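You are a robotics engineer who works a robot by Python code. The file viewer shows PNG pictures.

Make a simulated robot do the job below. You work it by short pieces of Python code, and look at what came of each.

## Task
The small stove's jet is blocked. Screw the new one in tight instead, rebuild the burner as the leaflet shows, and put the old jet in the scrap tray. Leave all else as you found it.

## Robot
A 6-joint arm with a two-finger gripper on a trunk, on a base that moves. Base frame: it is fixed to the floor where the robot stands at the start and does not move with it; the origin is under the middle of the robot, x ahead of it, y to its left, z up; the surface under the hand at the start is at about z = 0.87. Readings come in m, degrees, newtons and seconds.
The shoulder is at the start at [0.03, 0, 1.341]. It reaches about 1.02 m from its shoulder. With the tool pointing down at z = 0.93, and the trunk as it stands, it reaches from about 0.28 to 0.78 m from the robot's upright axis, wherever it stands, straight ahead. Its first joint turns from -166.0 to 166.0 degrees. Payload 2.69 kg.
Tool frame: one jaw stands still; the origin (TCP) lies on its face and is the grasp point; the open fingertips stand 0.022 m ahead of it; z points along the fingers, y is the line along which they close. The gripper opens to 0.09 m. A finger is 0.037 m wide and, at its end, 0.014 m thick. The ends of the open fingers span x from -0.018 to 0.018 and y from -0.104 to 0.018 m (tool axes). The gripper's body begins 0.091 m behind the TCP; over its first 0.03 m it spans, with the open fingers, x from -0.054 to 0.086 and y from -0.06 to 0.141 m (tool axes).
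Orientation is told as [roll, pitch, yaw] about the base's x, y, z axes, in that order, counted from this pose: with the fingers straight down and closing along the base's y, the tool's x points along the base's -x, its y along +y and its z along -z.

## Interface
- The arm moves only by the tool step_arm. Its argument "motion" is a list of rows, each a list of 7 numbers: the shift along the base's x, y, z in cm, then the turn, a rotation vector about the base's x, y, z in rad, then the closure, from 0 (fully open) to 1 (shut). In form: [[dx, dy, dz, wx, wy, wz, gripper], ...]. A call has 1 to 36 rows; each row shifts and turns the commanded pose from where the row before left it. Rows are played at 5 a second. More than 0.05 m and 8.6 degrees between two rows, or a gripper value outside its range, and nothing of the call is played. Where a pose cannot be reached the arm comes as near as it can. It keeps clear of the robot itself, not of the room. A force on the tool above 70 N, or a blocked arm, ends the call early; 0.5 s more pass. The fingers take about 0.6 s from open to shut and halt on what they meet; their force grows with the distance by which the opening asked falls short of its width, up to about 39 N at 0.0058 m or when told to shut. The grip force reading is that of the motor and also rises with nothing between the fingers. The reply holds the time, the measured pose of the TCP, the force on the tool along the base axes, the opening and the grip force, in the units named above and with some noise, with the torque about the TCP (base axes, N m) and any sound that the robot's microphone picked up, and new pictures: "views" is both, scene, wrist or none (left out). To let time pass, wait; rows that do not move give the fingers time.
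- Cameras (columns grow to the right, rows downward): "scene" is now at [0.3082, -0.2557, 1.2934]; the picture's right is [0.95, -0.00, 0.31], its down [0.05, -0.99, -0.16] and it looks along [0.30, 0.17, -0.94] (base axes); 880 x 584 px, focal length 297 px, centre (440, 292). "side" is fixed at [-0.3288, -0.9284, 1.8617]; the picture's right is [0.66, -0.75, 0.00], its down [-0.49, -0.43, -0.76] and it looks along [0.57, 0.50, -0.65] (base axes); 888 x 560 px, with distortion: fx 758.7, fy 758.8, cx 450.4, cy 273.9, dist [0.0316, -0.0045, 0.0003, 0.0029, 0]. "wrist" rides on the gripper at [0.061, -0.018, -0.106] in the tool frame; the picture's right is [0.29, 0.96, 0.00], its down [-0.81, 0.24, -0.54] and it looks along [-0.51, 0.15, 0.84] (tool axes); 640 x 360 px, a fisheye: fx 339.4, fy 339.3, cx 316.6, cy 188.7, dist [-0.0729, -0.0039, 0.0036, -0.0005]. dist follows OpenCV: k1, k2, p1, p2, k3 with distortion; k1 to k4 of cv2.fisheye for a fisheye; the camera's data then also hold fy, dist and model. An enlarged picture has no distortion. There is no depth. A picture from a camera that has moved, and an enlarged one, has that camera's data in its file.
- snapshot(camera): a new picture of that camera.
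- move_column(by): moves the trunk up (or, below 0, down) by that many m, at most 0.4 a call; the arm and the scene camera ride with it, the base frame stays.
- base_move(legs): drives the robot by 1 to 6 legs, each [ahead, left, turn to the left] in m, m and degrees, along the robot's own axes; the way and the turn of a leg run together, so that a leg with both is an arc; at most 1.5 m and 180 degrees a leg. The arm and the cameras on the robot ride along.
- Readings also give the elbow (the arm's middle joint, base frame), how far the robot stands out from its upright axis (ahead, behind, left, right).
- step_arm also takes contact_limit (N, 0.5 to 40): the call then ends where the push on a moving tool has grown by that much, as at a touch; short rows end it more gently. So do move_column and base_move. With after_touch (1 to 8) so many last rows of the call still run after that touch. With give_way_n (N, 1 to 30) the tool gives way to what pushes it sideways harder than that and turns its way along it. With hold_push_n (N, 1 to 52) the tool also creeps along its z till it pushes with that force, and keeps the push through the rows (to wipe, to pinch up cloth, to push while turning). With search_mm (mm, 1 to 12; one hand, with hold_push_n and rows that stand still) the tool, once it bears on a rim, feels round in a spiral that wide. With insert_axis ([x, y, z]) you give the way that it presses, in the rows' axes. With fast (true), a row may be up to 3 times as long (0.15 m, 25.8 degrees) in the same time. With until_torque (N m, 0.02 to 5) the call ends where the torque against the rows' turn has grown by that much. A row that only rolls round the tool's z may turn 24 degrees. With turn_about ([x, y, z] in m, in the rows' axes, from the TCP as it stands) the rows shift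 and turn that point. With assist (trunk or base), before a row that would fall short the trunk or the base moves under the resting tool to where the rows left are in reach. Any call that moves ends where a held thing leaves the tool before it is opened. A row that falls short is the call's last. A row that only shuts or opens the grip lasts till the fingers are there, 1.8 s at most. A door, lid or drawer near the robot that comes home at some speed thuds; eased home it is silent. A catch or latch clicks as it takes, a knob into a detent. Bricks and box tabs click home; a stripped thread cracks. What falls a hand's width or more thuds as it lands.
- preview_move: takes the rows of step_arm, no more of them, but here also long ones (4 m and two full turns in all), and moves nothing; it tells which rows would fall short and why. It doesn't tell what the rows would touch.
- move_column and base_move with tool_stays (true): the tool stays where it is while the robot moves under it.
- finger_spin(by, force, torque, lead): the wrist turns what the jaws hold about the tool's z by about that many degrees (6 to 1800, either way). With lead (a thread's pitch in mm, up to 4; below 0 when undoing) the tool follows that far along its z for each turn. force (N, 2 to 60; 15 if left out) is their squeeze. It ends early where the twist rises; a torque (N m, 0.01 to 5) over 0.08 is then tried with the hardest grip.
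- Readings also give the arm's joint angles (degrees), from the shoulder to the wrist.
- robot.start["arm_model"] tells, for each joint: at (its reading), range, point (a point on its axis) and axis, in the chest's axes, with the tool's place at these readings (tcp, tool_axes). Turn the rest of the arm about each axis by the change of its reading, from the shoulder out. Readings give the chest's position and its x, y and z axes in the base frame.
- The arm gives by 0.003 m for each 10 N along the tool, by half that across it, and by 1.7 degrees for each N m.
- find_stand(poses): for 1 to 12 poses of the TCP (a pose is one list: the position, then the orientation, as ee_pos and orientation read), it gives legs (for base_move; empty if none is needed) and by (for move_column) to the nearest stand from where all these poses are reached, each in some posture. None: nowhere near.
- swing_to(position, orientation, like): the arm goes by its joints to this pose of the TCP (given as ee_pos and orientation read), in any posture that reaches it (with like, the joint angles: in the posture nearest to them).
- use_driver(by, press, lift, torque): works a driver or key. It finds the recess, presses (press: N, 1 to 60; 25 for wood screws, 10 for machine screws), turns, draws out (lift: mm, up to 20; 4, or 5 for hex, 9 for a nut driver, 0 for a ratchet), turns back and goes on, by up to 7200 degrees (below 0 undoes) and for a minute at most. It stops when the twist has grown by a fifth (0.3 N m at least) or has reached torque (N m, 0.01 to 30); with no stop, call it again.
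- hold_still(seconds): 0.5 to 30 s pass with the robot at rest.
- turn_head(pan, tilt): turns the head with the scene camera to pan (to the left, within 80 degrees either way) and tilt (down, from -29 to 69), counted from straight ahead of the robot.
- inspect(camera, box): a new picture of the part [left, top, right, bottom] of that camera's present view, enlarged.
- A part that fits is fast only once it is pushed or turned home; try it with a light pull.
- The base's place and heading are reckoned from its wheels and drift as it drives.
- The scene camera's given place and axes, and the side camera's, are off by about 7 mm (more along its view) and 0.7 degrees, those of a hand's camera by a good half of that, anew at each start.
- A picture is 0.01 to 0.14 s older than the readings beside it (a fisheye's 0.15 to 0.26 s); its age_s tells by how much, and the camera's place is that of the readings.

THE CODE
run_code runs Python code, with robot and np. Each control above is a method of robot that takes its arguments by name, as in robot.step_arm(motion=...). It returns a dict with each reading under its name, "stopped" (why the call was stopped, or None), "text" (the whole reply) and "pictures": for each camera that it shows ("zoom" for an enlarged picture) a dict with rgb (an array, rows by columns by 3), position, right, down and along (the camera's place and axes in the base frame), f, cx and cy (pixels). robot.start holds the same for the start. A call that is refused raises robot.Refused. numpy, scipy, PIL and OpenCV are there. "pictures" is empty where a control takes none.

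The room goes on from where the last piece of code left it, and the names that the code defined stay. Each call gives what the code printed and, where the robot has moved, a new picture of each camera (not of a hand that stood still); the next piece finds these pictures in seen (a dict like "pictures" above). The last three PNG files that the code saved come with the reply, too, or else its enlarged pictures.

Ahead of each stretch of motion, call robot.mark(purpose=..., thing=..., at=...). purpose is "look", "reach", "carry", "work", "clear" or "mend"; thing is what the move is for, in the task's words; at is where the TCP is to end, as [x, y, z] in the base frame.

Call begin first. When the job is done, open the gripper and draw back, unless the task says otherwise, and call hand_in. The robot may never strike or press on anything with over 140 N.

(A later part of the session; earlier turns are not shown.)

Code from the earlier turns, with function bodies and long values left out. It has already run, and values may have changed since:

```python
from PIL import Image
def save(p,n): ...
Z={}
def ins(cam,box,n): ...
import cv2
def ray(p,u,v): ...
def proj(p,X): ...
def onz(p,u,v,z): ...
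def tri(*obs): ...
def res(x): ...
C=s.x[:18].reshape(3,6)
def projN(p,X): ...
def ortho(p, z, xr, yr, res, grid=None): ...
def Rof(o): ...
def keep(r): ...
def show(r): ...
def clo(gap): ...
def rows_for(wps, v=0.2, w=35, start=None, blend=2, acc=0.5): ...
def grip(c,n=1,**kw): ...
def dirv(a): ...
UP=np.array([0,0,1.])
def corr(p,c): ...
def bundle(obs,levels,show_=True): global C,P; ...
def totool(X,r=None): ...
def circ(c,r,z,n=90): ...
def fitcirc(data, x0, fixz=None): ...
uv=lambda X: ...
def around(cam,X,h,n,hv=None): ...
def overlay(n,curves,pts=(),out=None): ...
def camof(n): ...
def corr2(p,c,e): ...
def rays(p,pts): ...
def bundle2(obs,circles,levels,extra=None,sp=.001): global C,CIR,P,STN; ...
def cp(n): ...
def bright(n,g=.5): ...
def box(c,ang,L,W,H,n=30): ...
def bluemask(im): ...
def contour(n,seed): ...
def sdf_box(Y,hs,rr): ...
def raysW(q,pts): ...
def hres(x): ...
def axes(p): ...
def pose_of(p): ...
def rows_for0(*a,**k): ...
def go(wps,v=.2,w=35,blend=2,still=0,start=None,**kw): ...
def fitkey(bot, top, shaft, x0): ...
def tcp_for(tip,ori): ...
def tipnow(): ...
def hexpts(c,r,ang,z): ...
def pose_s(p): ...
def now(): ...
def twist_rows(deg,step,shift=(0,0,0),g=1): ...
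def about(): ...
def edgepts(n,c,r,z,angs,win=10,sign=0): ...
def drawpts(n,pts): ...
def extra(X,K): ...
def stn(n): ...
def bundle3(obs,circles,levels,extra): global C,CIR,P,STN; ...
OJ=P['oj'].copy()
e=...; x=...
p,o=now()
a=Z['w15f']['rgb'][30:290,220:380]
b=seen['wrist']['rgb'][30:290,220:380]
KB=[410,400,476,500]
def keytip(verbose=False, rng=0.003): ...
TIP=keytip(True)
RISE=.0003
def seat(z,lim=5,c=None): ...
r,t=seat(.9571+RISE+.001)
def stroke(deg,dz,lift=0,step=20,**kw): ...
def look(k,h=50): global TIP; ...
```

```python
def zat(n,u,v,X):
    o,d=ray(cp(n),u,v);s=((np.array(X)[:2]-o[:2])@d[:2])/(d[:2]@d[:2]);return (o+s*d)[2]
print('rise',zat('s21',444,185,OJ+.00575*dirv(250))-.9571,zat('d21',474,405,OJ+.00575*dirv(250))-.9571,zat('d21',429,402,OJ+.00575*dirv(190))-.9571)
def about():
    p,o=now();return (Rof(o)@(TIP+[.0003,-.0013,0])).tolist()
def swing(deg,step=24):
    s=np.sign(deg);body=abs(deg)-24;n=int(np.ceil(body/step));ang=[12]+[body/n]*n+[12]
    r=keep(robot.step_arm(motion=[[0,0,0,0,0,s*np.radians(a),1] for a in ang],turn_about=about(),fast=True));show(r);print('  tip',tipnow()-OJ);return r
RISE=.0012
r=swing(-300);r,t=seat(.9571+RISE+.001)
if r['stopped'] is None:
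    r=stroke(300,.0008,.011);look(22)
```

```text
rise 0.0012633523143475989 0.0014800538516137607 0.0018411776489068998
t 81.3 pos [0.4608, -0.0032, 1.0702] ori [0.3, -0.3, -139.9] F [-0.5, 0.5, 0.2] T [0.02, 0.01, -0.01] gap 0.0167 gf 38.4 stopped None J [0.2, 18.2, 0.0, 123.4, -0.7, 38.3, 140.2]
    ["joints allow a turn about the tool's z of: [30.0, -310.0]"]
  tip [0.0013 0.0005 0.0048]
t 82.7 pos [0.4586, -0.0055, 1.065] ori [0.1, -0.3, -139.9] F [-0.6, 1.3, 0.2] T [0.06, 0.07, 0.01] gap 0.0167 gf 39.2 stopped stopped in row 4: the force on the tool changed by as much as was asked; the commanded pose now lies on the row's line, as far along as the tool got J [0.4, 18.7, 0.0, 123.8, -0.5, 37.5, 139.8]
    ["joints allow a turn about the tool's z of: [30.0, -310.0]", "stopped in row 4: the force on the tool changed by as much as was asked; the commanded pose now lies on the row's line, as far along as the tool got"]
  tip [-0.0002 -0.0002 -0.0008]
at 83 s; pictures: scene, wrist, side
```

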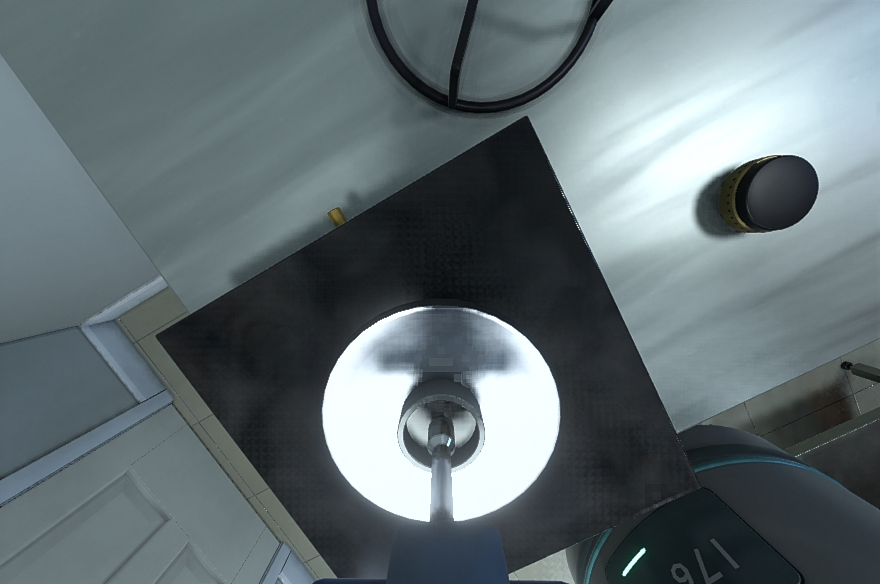

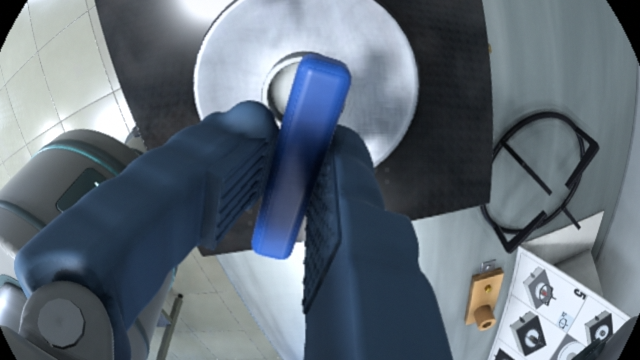

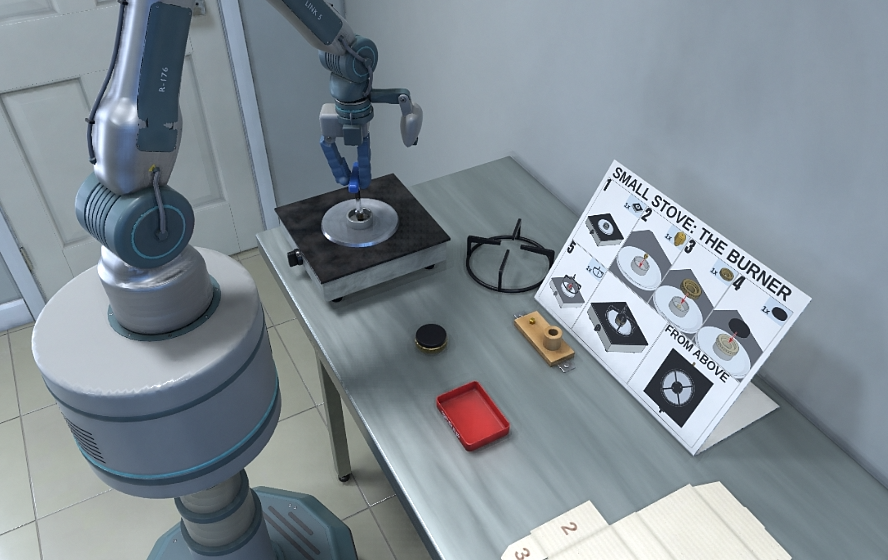

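```python
rows=[[0,0,-.08,0,0,np.radians(-2),1],[0,0,-.08,0,0,np.radians(-2),1],[0,0,-.15,0,0,0,1],[0,0,-.17,0,0,0,1]]
r=keep(robot.step_arm(motion=rows,turn_about=about(),contact_limit=10));show(r);print(tipnow()-OJ)
```

```text
t 83.8 pos [0.4583, -0.0042, 1.0602] ori [0.2, -0.4, -144.0] F [-1.2, 0.3, -2.0] T [0.01, 0.04, -0.04] gap 0.0167 gf 38.6 stopped None J [0.4, 19.3, 0.0, 124.1, -0.6, 36.8, 144.2]
    ["joints allow a turn about the tool's z of: [20.0, -310.0]"]
[-0.    -0.    -0.006]
at 84 s; pictures: scene, wrist, side
```

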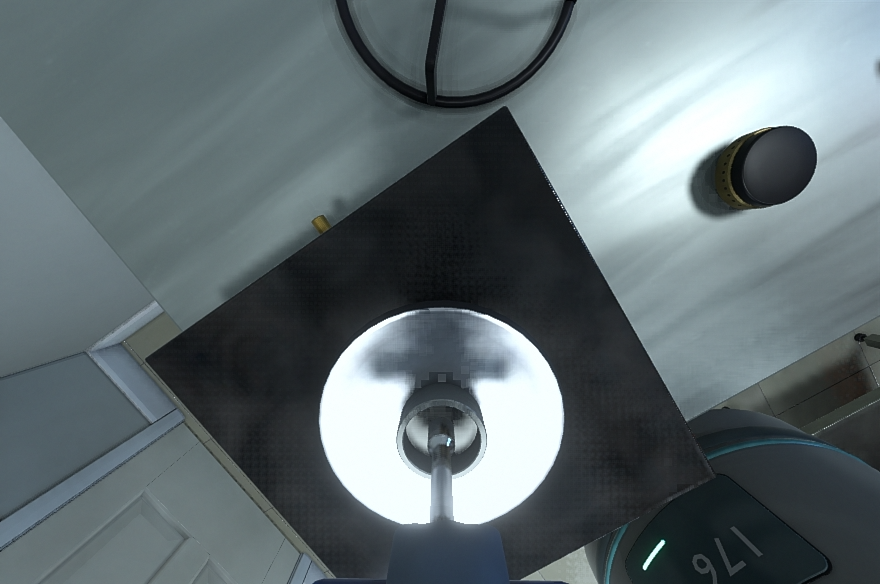

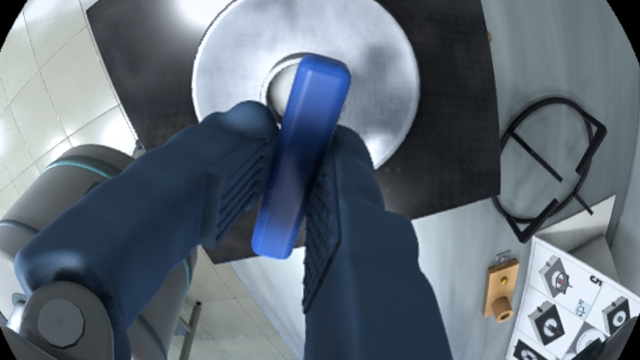

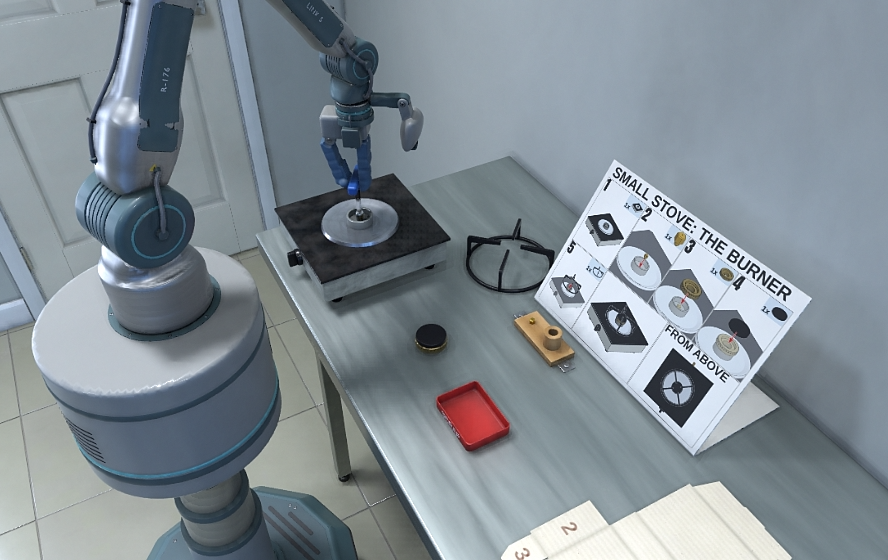

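```python
r=stroke(304,.0009,.011);look(22)
```

```text
t 87.9 pos [0.4502, -0.0044, 1.0721] ori [0.1, -0.3, 159.8] F [-0.4, -0.4, 0.0] T [0.01, -0.02, -0.03] gap 0.0167 gf 38.7 stopped None J [0.7, 17.0, 0.0, 124.9, 0.0, 38.3, -160.4]
    ["joints allow a turn about the tool's z of: [330.0, -10.0]"]
TIP [ 0.0013 -0.0078  0.0994] tip-jet [-0.0002 -0.0007  0.0072] [  0.0527  -0.2801 159.6182]
at 88 s; pictures: scene, wrist, side, s22.png, d22.png
```

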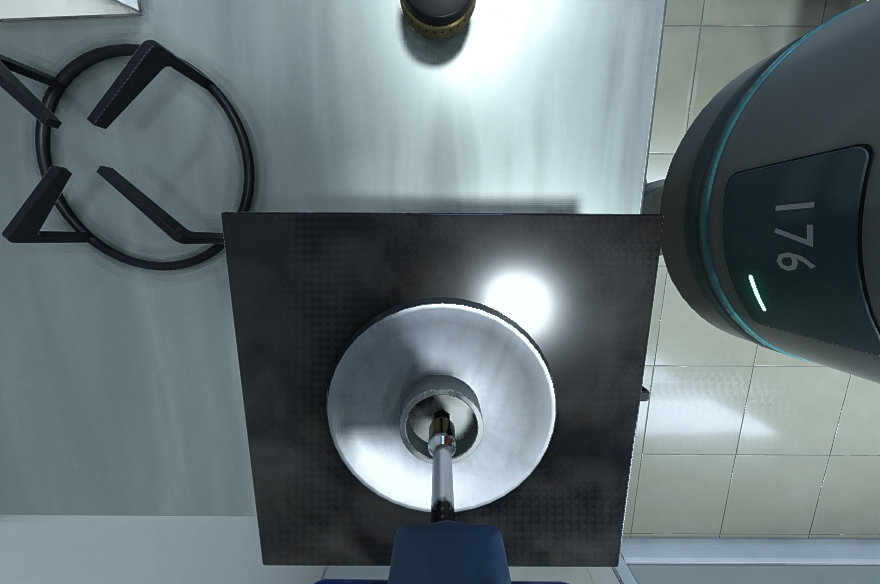

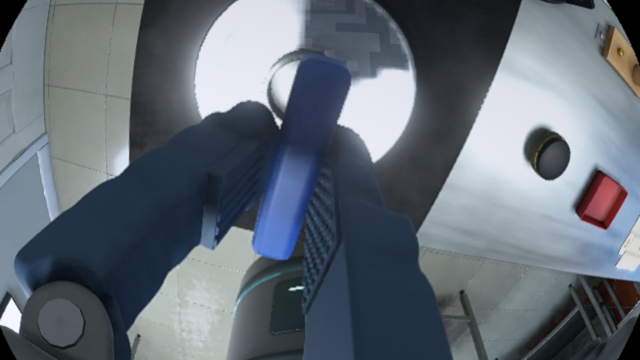

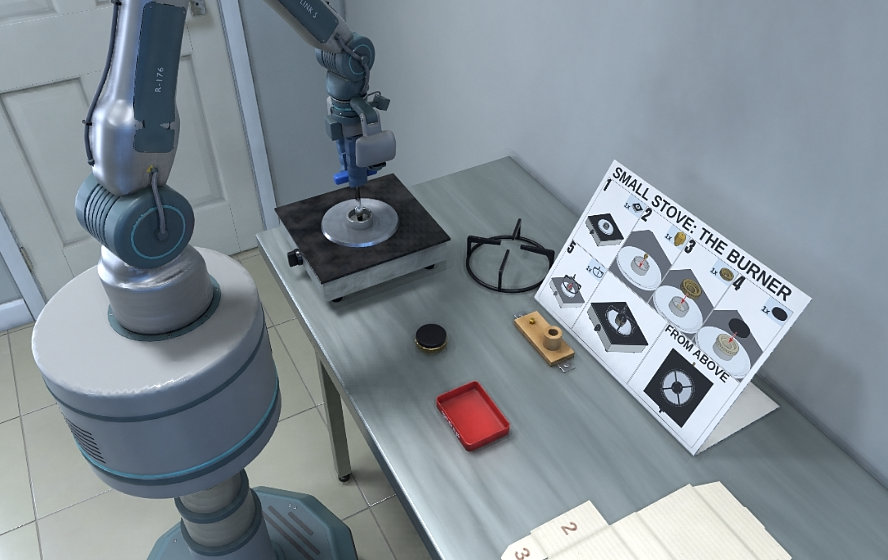

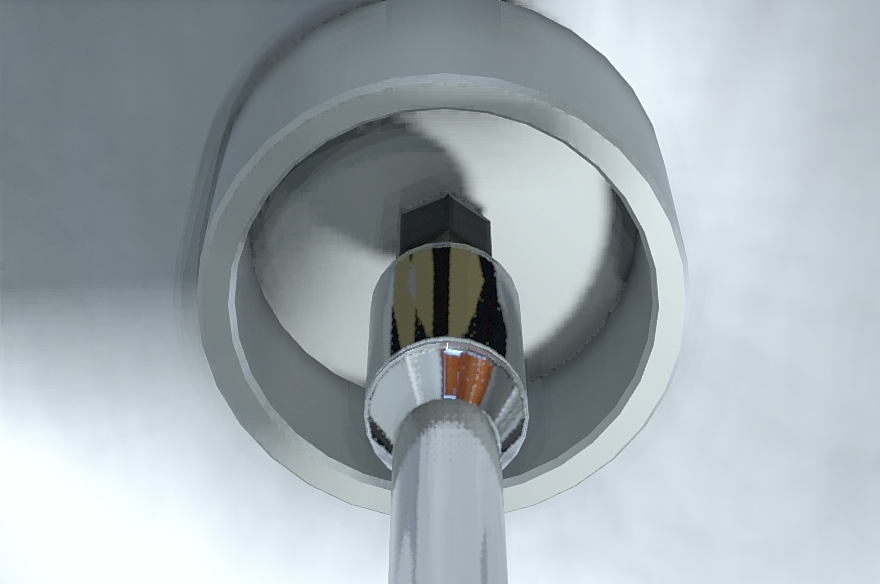

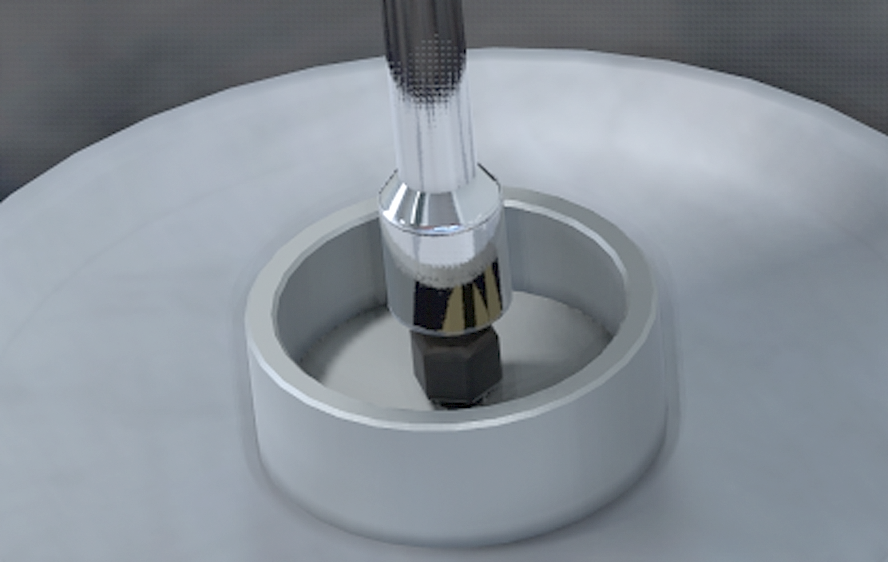

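```python
print('rise',zat('s22',448,194,OJ+.00575*dirv(251))-.9571)
RISE=.002
def cycle(k):
    r=swing(-304);r,t=seat(.9571+RISE+.001,lim=10)
    if r['stopped'] is None:
        r=stroke(304,.0008,.0105);look(k)
cycle(23)
```

```text
rise 0.0023007427173876716
t 91.2 pos [0.4594, -0.0043, 1.0726] ori [0.4, -0.6, -144.0] F [-0.4, -0.1, -0.4] T [-0.03, 0.01, 0.02] gap 0.0167 gf 38.8 stopped None J [0.2, 17.8, 0.0, 123.6, -1.0, 38.6, 144.6]
    ["joints allow a turn about the tool's z of: [20.0, -310.0]"]
  tip [0.     0.0002 0.0071]
t 92.4 pos [0.4596, -0.0039, 1.0603] ori [0.1, -0.7, -144.2] F [-1.7, -0.1, -1.8] T [-0.07, 0.22, 0.01] gap 0.0167 gf 39.1 stopped None J [0.3, 19.4, 0.0, 123.7, -0.8, 37.3, 144.6]
    ["joints allow a turn about the tool's z of: [20.0, -310.0]"]
  tip [-0.0001 -0.0001 -0.0055]
t 96.8 pos [0.4492, -0.0041, 1.0706] ori [0.4, -0.3, 159.8] F [-0.2, -0.3, -0.3] T [-0.04, 0.02, -0.02] gap 0.0167 gf 39.4 stopped None J [0.4, 17.2, 0.0, 125.1, -0.4, 38.0, -159.9]
    ["joints allow a turn about the tool's z of: [330.0, -10.0]"]
TIP [ 0.0014 -0.0079  0.0994] tip-jet [-0.0008 -0.0001  0.0048] [  0.3192  -0.2863 159.7595]
at 97 s; pictures: scene, wrist, side, s23.png, d23.png
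```

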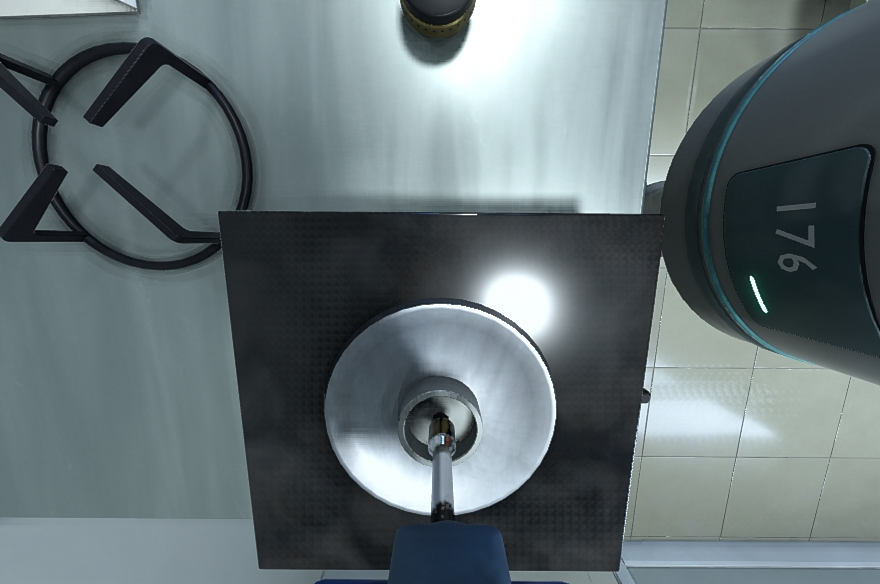

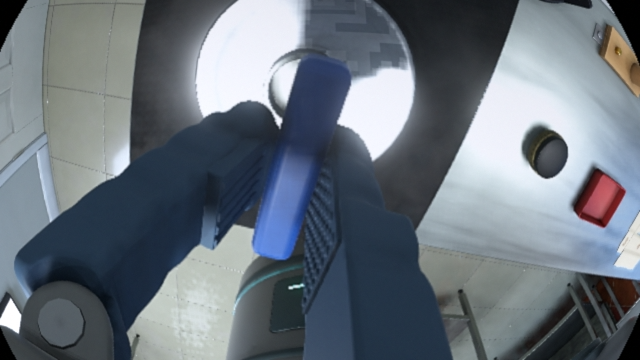

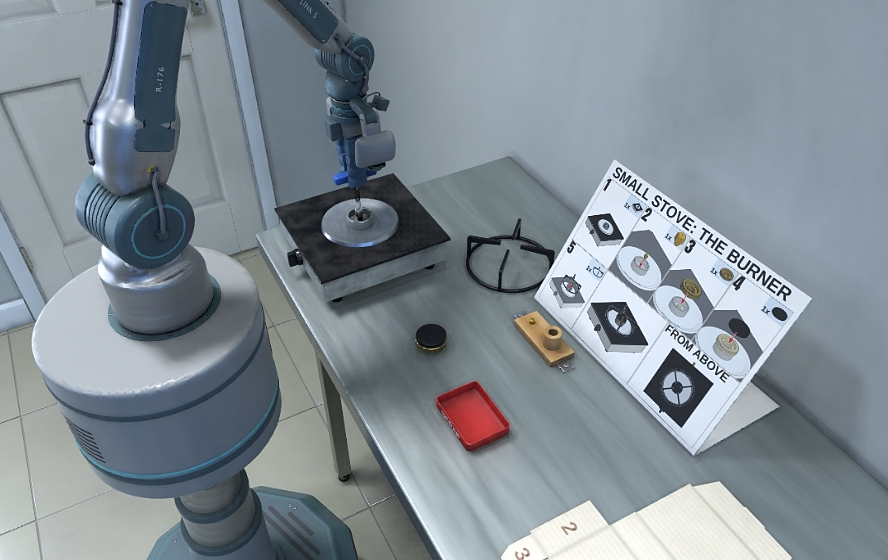

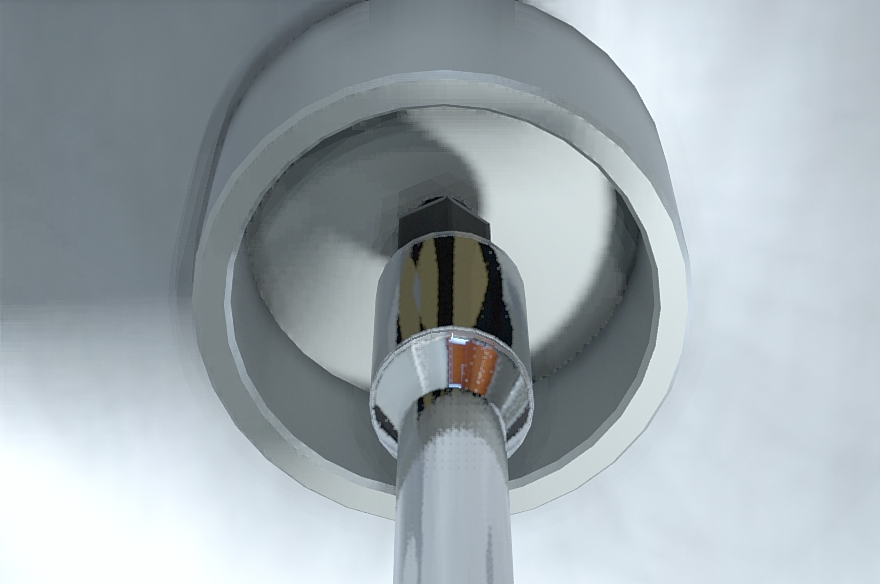

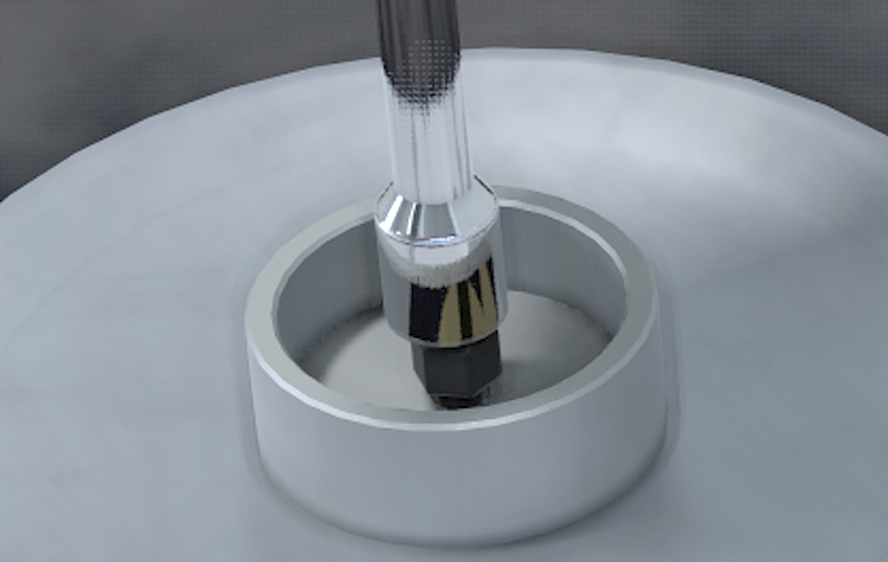

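```python
print('rise',zat('s23',446,197,OJ+.00575*dirv(251))-.9571)
RISE=.003
def swing(deg,step=24,dz=0):
    s=np.sign(deg);body=abs(deg)-24;n=int(np.ceil(body/step));ang=[12]+[body/n]*n+[12]
    rows=[[0,0,0,0,0,s*np.radians(a),1] for a in ang];rows[0][2]=dz*100
    r=keep(robot.step_arm(motion=rows,turn_about=about(),fast=True));show(r);print('  tip',tipnow()-OJ);return r
def cycle(k,dz=0):
    r=swing(-304,dz=dz);r,t=seat(.9571+RISE+.001,lim=10)
    if r['stopped'] is None:
        r=stroke(304,.0008,.012);look(k)
cycle(24,.001)
```

```text
rise 0.0030928848619360405
t 100.2 pos [0.4579, -0.0056, 1.0706] ori [0.5, -0.4, -143.9] F [-1.0, -0.2, -1.3] T [-0.02, -0.03, 0.0] gap 0.0167 gf 38.8 stopped None J [0.4, 17.9, 0.0, 123.9, -0.9, 38.2, 144.2]
    ["joints allow a turn about the tool's z of: [30.0, -310.0]"]
  tip [-0.0008 -0.0015  0.0049]
t 101.4 pos [0.4581, -0.0045, 1.0616] ori [0.4, -0.3, -144.2] F [-1.4, -1.2, -1.5] T [-0.06, 0.05, 0.05] gap 0.0167 gf 38.3 stopped None J [0.2, 18.9, 0.0, 124.2, -0.9, 36.7, 144.7]
    ["joints allow a turn about the tool's z of: [20.0, -310.0]"]
  tip [-0.0002  0.0001 -0.0043]
t 105.5 pos [0.4501, -0.0036, 1.0734] ori [0.1, -0.3, 159.7] F [0.0, -0.1, -0.7] T [0.01, 0.0, 0.02] gap 0.0167 gf 38.5 stopped None J [0.5, 16.8, 0.0, 124.8, 0.0, 38.5, -160.2]
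    ["joints allow a turn about the tool's z of: [330.0, -10.0]"]
TIP [ 0.0015 -0.0077  0.0994] tip-jet [0.0001 0.0007 0.0086] [  0.0737  -0.2611 159.6576]
at 106 s; pictures: scene, wrist, side, s24.png, d24.png
```

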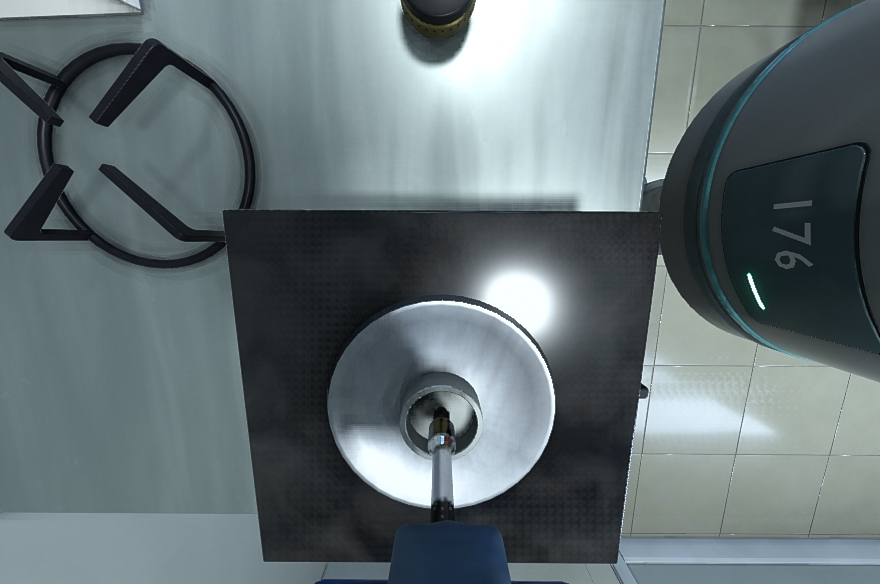

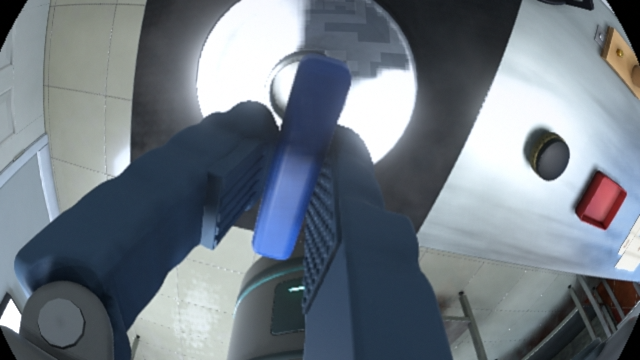

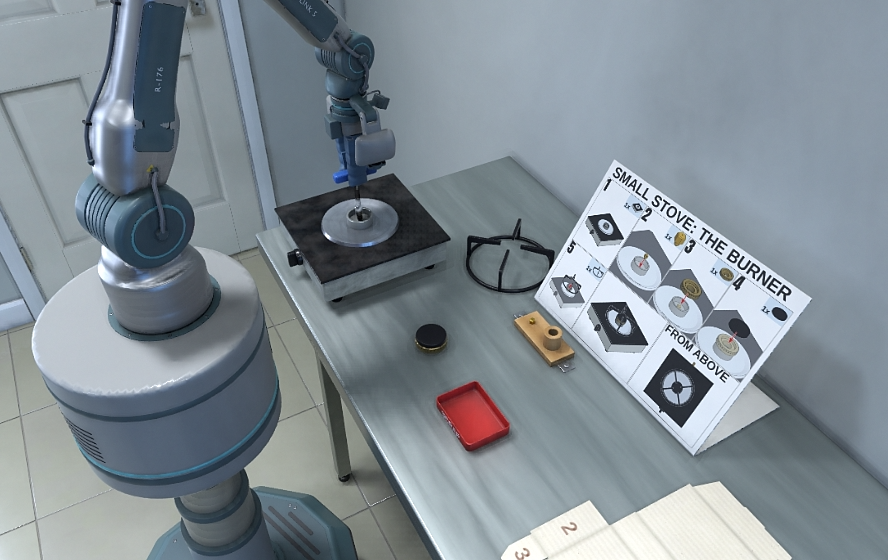

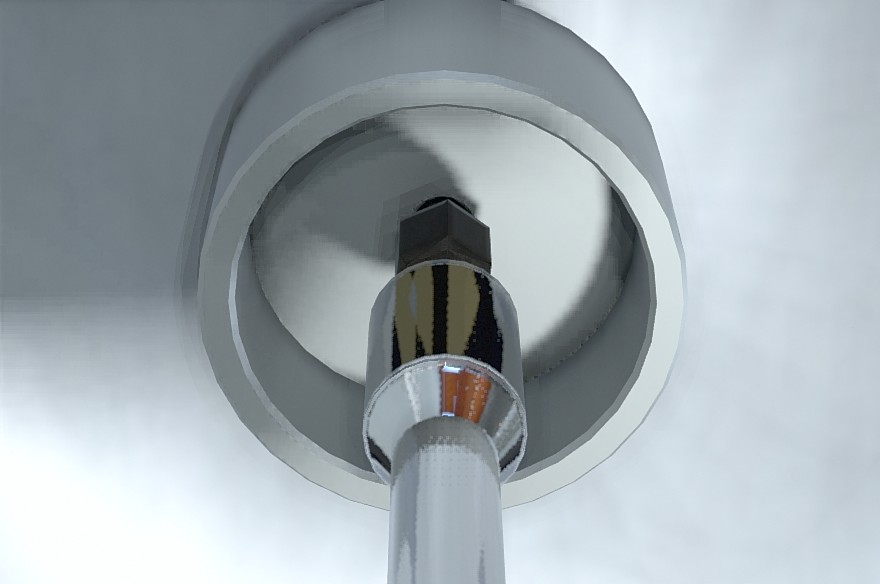

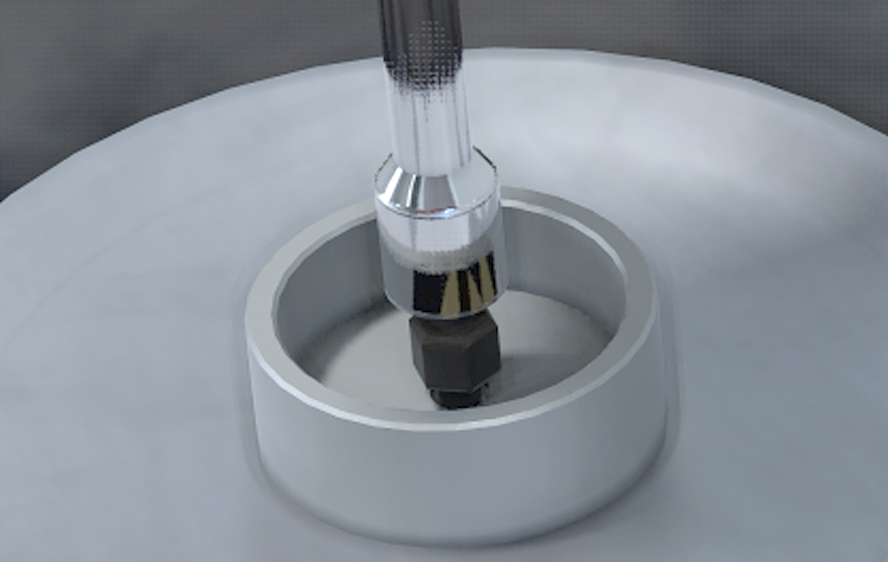

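```python
print('rise',zat('s24',447,200,OJ+.00575*dirv(251))-.9571)
RISE=.0038
cycle(25)
```

```text
rise 0.003750768643175806
t 108.7 pos [0.4603, -0.005, 1.0743] ori [0.1, -0.3, -144.0] F [-0.6, 1.0, -1.3] T [0.01, -0.01, 0.02] gap 0.0167 gf 39.2 stopped None J [0.4, 17.7, 0.0, 123.2, -0.4, 39.1, 143.8]
    ["joints allow a turn about the tool's z of: [20.0, -310.0]"]
  tip [0.0017 0.0007 0.0093]
t 110.1 pos [0.4576, -0.0047, 1.0627] ori [0.2, -0.3, -144.2] F [0.2, -0.6, -1.6] T [-0.08, -0.07, 0.0] gap 0.0167 gf 39.1 stopped None J [0.4, 18.8, 0.0, 124.1, -0.6, 37.1, 144.3]
    ["joints allow a turn about the tool's z of: [20.0, -310.0]"]
  tip [-0.0004  0.0001 -0.0028]
t 114.4 pos [0.4504, -0.0039, 1.0737] ori [0.3, -0.6, 159.5] F [0.3, -0.2, -1.7] T [0.01, 0.0, 0.01] gap 0.0167 gf 38.5 stopped None J [0.5, 17.0, 0.0, 124.7, -0.2, 38.8, -159.9]
    ["joints allow a turn about the tool's z of: [330.0, -10.0]"]
TIP [ 0.002  -0.0086  0.0994] tip-jet [0.0004 0.0005 0.0079] [  0.2844  -0.5266 159.4521]
at 114 s; pictures: scene, wrist, side, s25.png, d25.png
```

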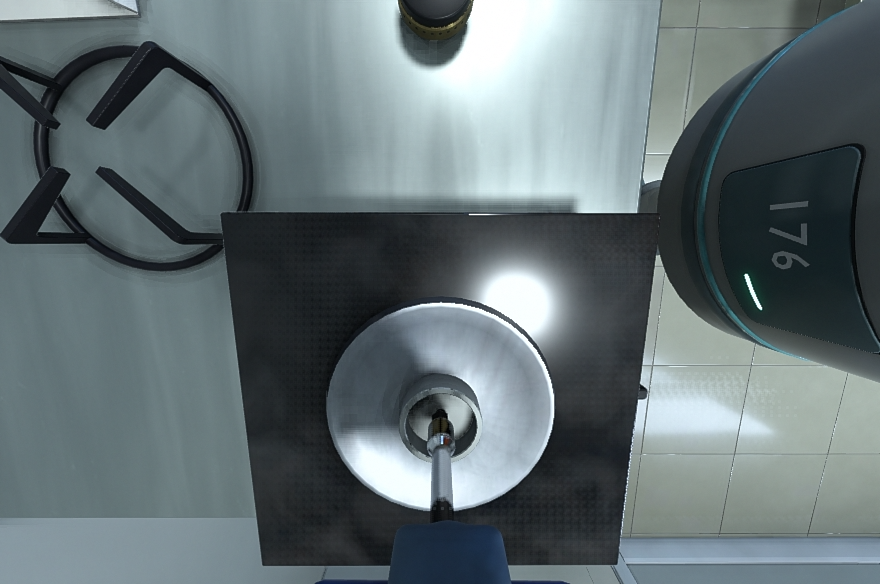

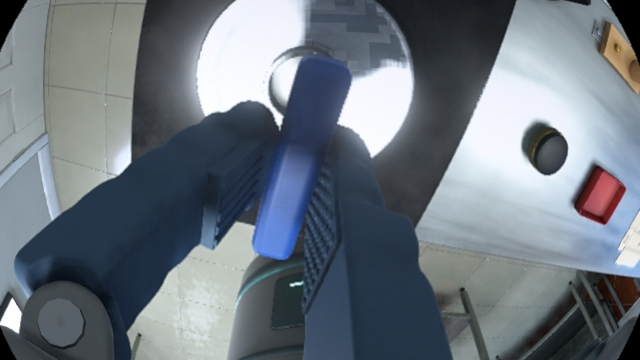

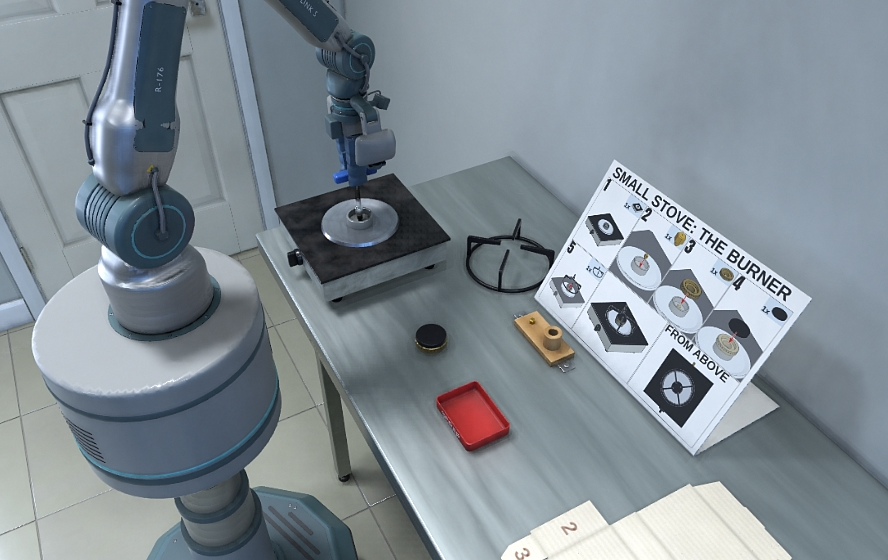

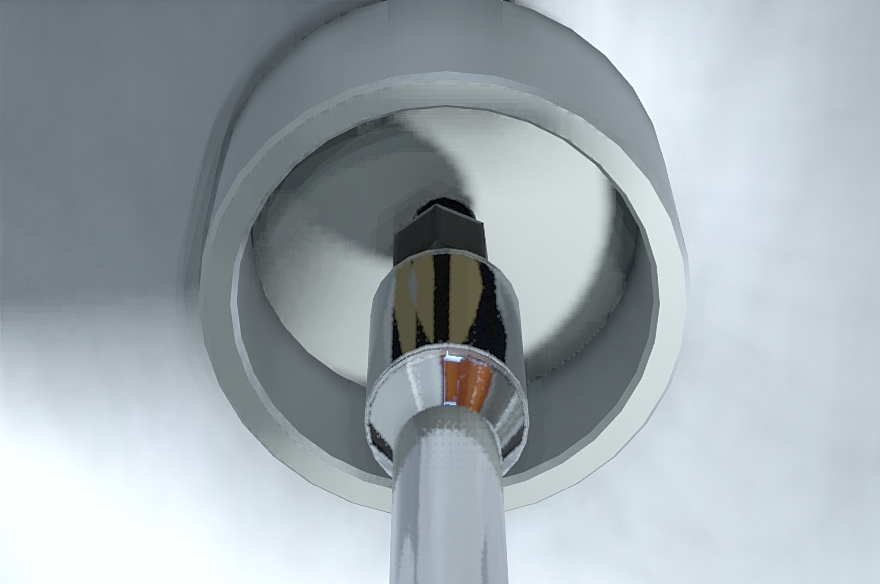

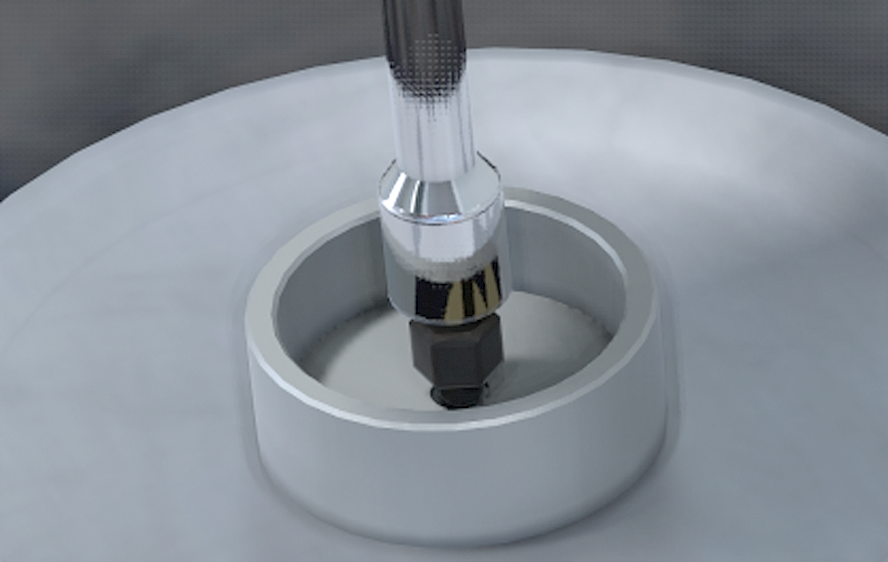

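```python
print('rise',zat('s25',436,205,OJ+.00575*dirv(251))-.9571)
around('scene',OJ+.0*UP,22,'s25b');bright('s25b',.45)
for n,rz in(('d24',.0038),('d25',.0043)):
    Z[n+'o']=dict(Z[n]);Z[n+'o']['rgb']=(255*(Z[n]['rgb']/255.)**.45).astype(np.uint8)
    overlay(n+'o',[],hexpts(OJ,.00575,12,.9571+rz)+hexpts(OJ,.00575,12,.9640+rz))
a=[np.array(Image.open(n+'o.png'))[280:430,380:540] for n in('d24','d25')]
Image.fromarray(np.hstack(a)).resize((1280,600),Image.LANCZOS).save('a.png')
```

```text
rise 0.004676776600574528
at 114 s; pictures: d24o.png, d25o.png, a.png
```

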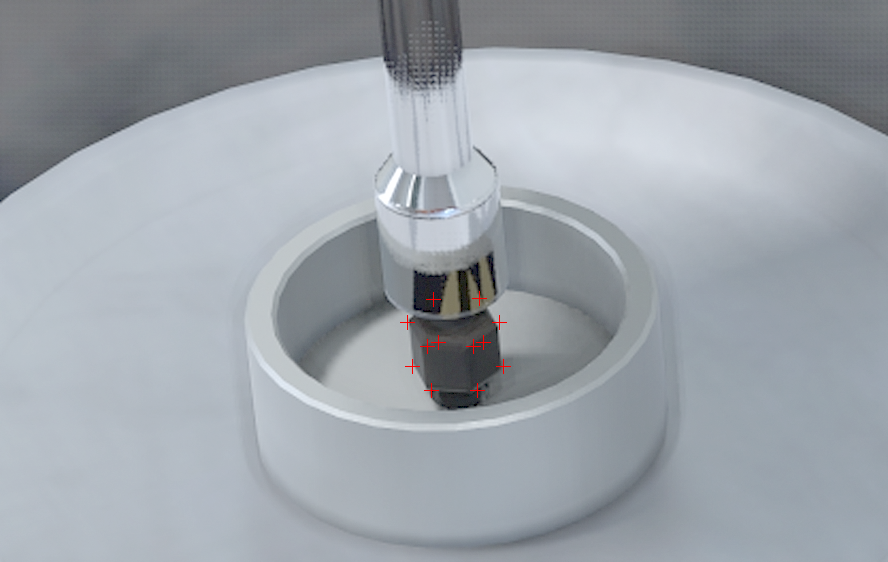

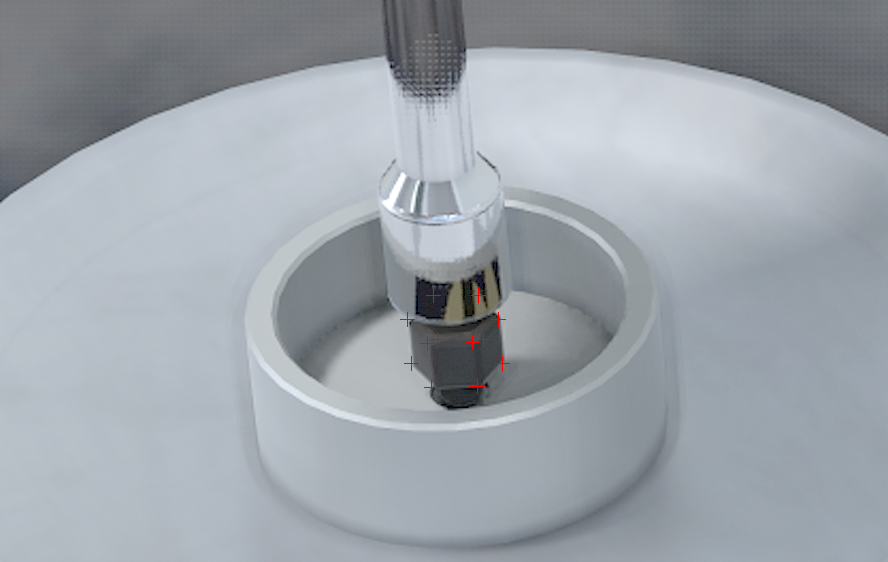

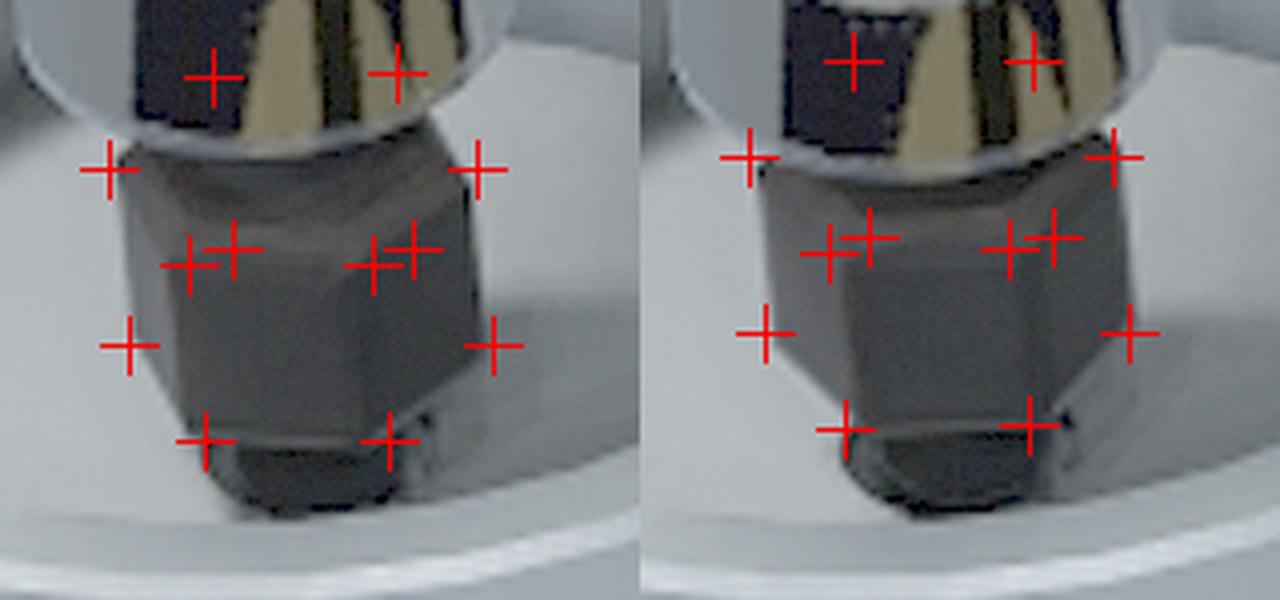

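```python
TIP=keytip(True);print(TIP)
TIP=np.array([.0016,-.0078,.0994]) if abs(TIP[1]+.0078)>.0005 else TIP
t=tipnow();c=OJ+[.0004,0,0];d=c-t
robot.mark(purpose='work',thing='old jet',at=tcp_for(OJ-.005*UP,[0,0,165]).tolist())
rows=[[d[0]*100,d[1]*100,-.1,0,0,np.radians(6),1]]+[[0,0,-.25,0,0,0,1]]*4+[[0,0,-.15,0,0,0,1]]*3
r=keep(robot.step_arm(motion=rows,turn_about=about(),contact_limit=6));show(r);print(tipnow()-OJ)
```

```text
[ 0.0019 -0.0079  0.0994]
t 116.3 pos [0.4504, -0.0042, 1.0593] ori [0.4, -0.2, 165.9] F [0.0, -1.0, -0.3] T [0.01, 0.0, 0.0] gap 0.0167 gf 38.8 stopped None J [0.4, 18.5, 0.0, 125.5, -0.6, 36.1, -165.8]
    ["joints allow a turn about the tool's z of: [340.0, 0.0]"]
[ 0.0003 -0.     -0.0066]
at 116 s; pictures: scene, wrist, side, k.png
```

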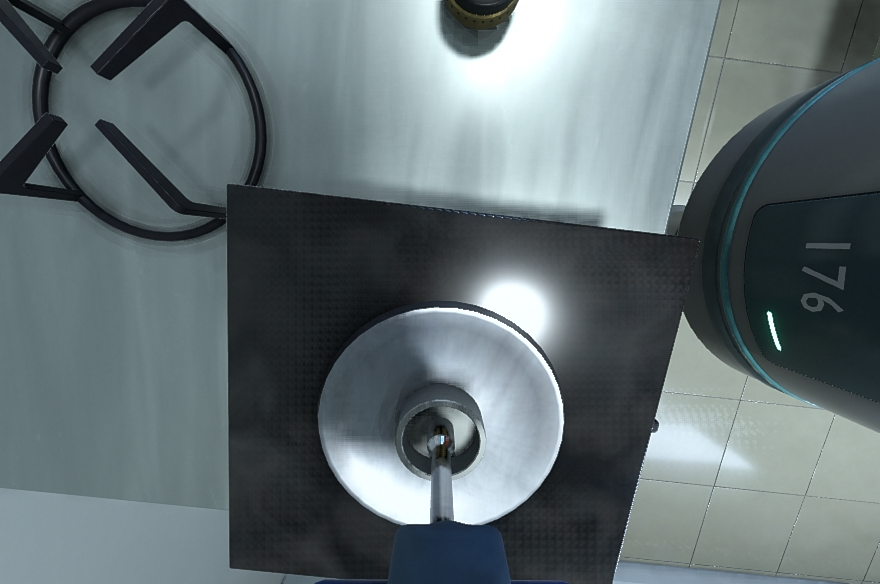

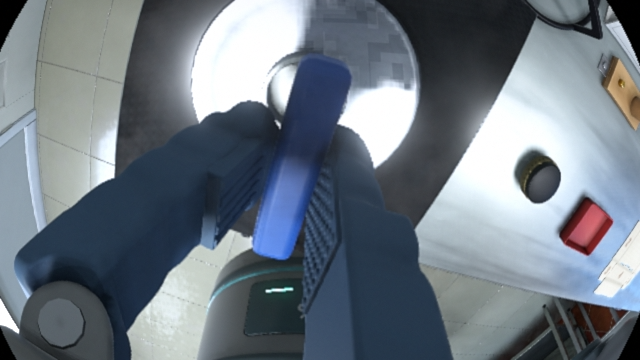

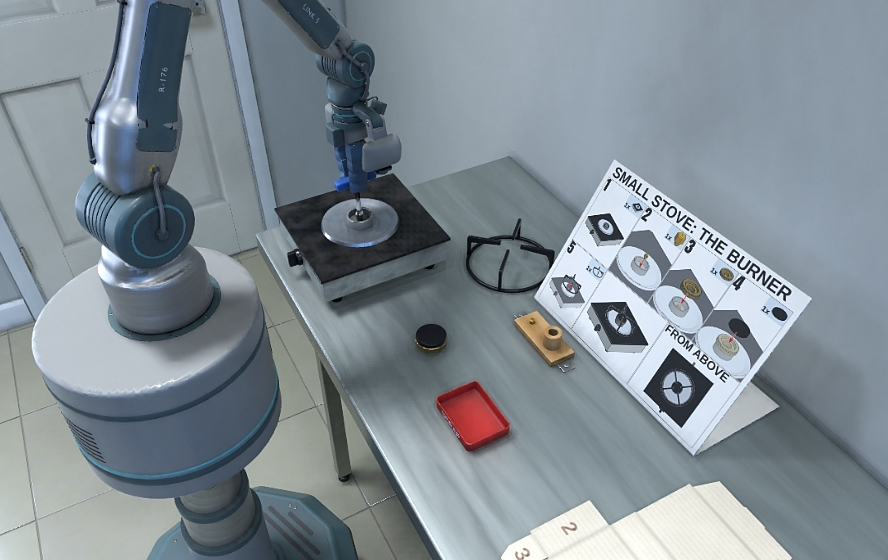

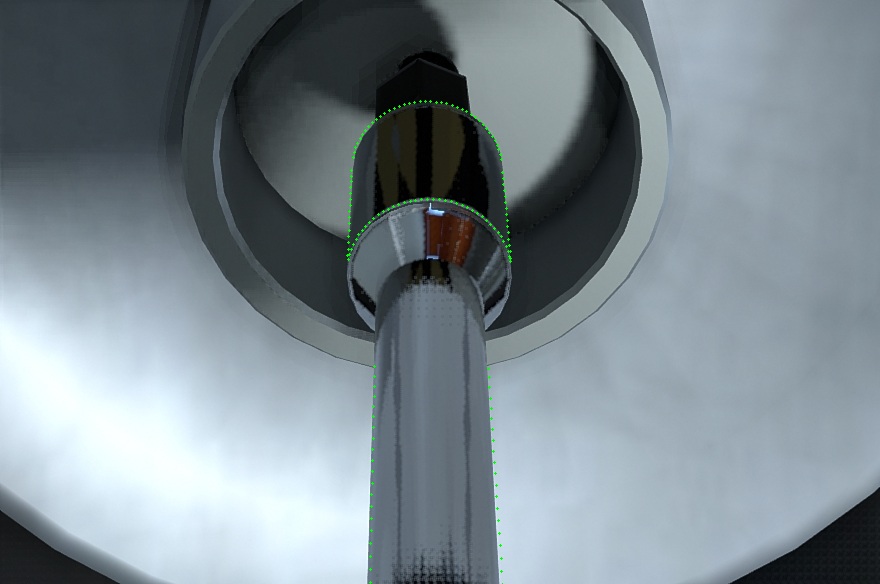

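```python
r=keep(robot.step_arm(motion=[[0,0,-.08,0,0,0,1]]*4,contact_limit=5));show(r);print(tipnow()-OJ)
r=keep(robot.step_arm(motion=[[0,0,.15,0,0,0,1]]*2+[[0,0,.3,0,0,0,1]]*6+[[0]*6+[1]]));show(r);look(26)
```

```text
t 117.8 pos [0.4516, -0.0035, 1.059] ori [0.4, -0.3, 165.9] F [0.4, -0.8, 0.8] T [-0.03, 0.02, -0.02] gap 0.0167 gf 38.9 stopped stopped in row 4: the force on the tool changed by as much as was asked; the commanded pose now lies on the row's line, as far along as the tool got J [0.3, 18.6, 0.0, 125.4, -0.6, 36.1, -165.7]
    ["joints allow a turn about the tool's z of: [340.0, 0.0]", "stopped in row 4: the force on the tool changed by as much as was asked; the commanded pose now lies on the row's line, as far along as the tool got"]
[ 0.0005  0.0004 -0.0073]
t 119.7 pos [0.4507, -0.0048, 1.0785] ori [0.4, -0.2, 166.0] F [-1.1, 0.0, -0.6] T [0.02, 0.01, 0.0] gap 0.0167 gf 38.5 stopped None J [0.4, 16.3, 0.0, 124.7, -0.5, 39.0, -165.8]
    ["joints allow a turn about the tool's z of: [340.0, 0.0]"]
TIP [ 0.002  -0.0078  0.0994] tip-jet [-0.      0.0001  0.0125] [  0.33    -0.1259 165.8078]
at 120 s; pictures: scene, wrist, side, s26.png, d26.png
```

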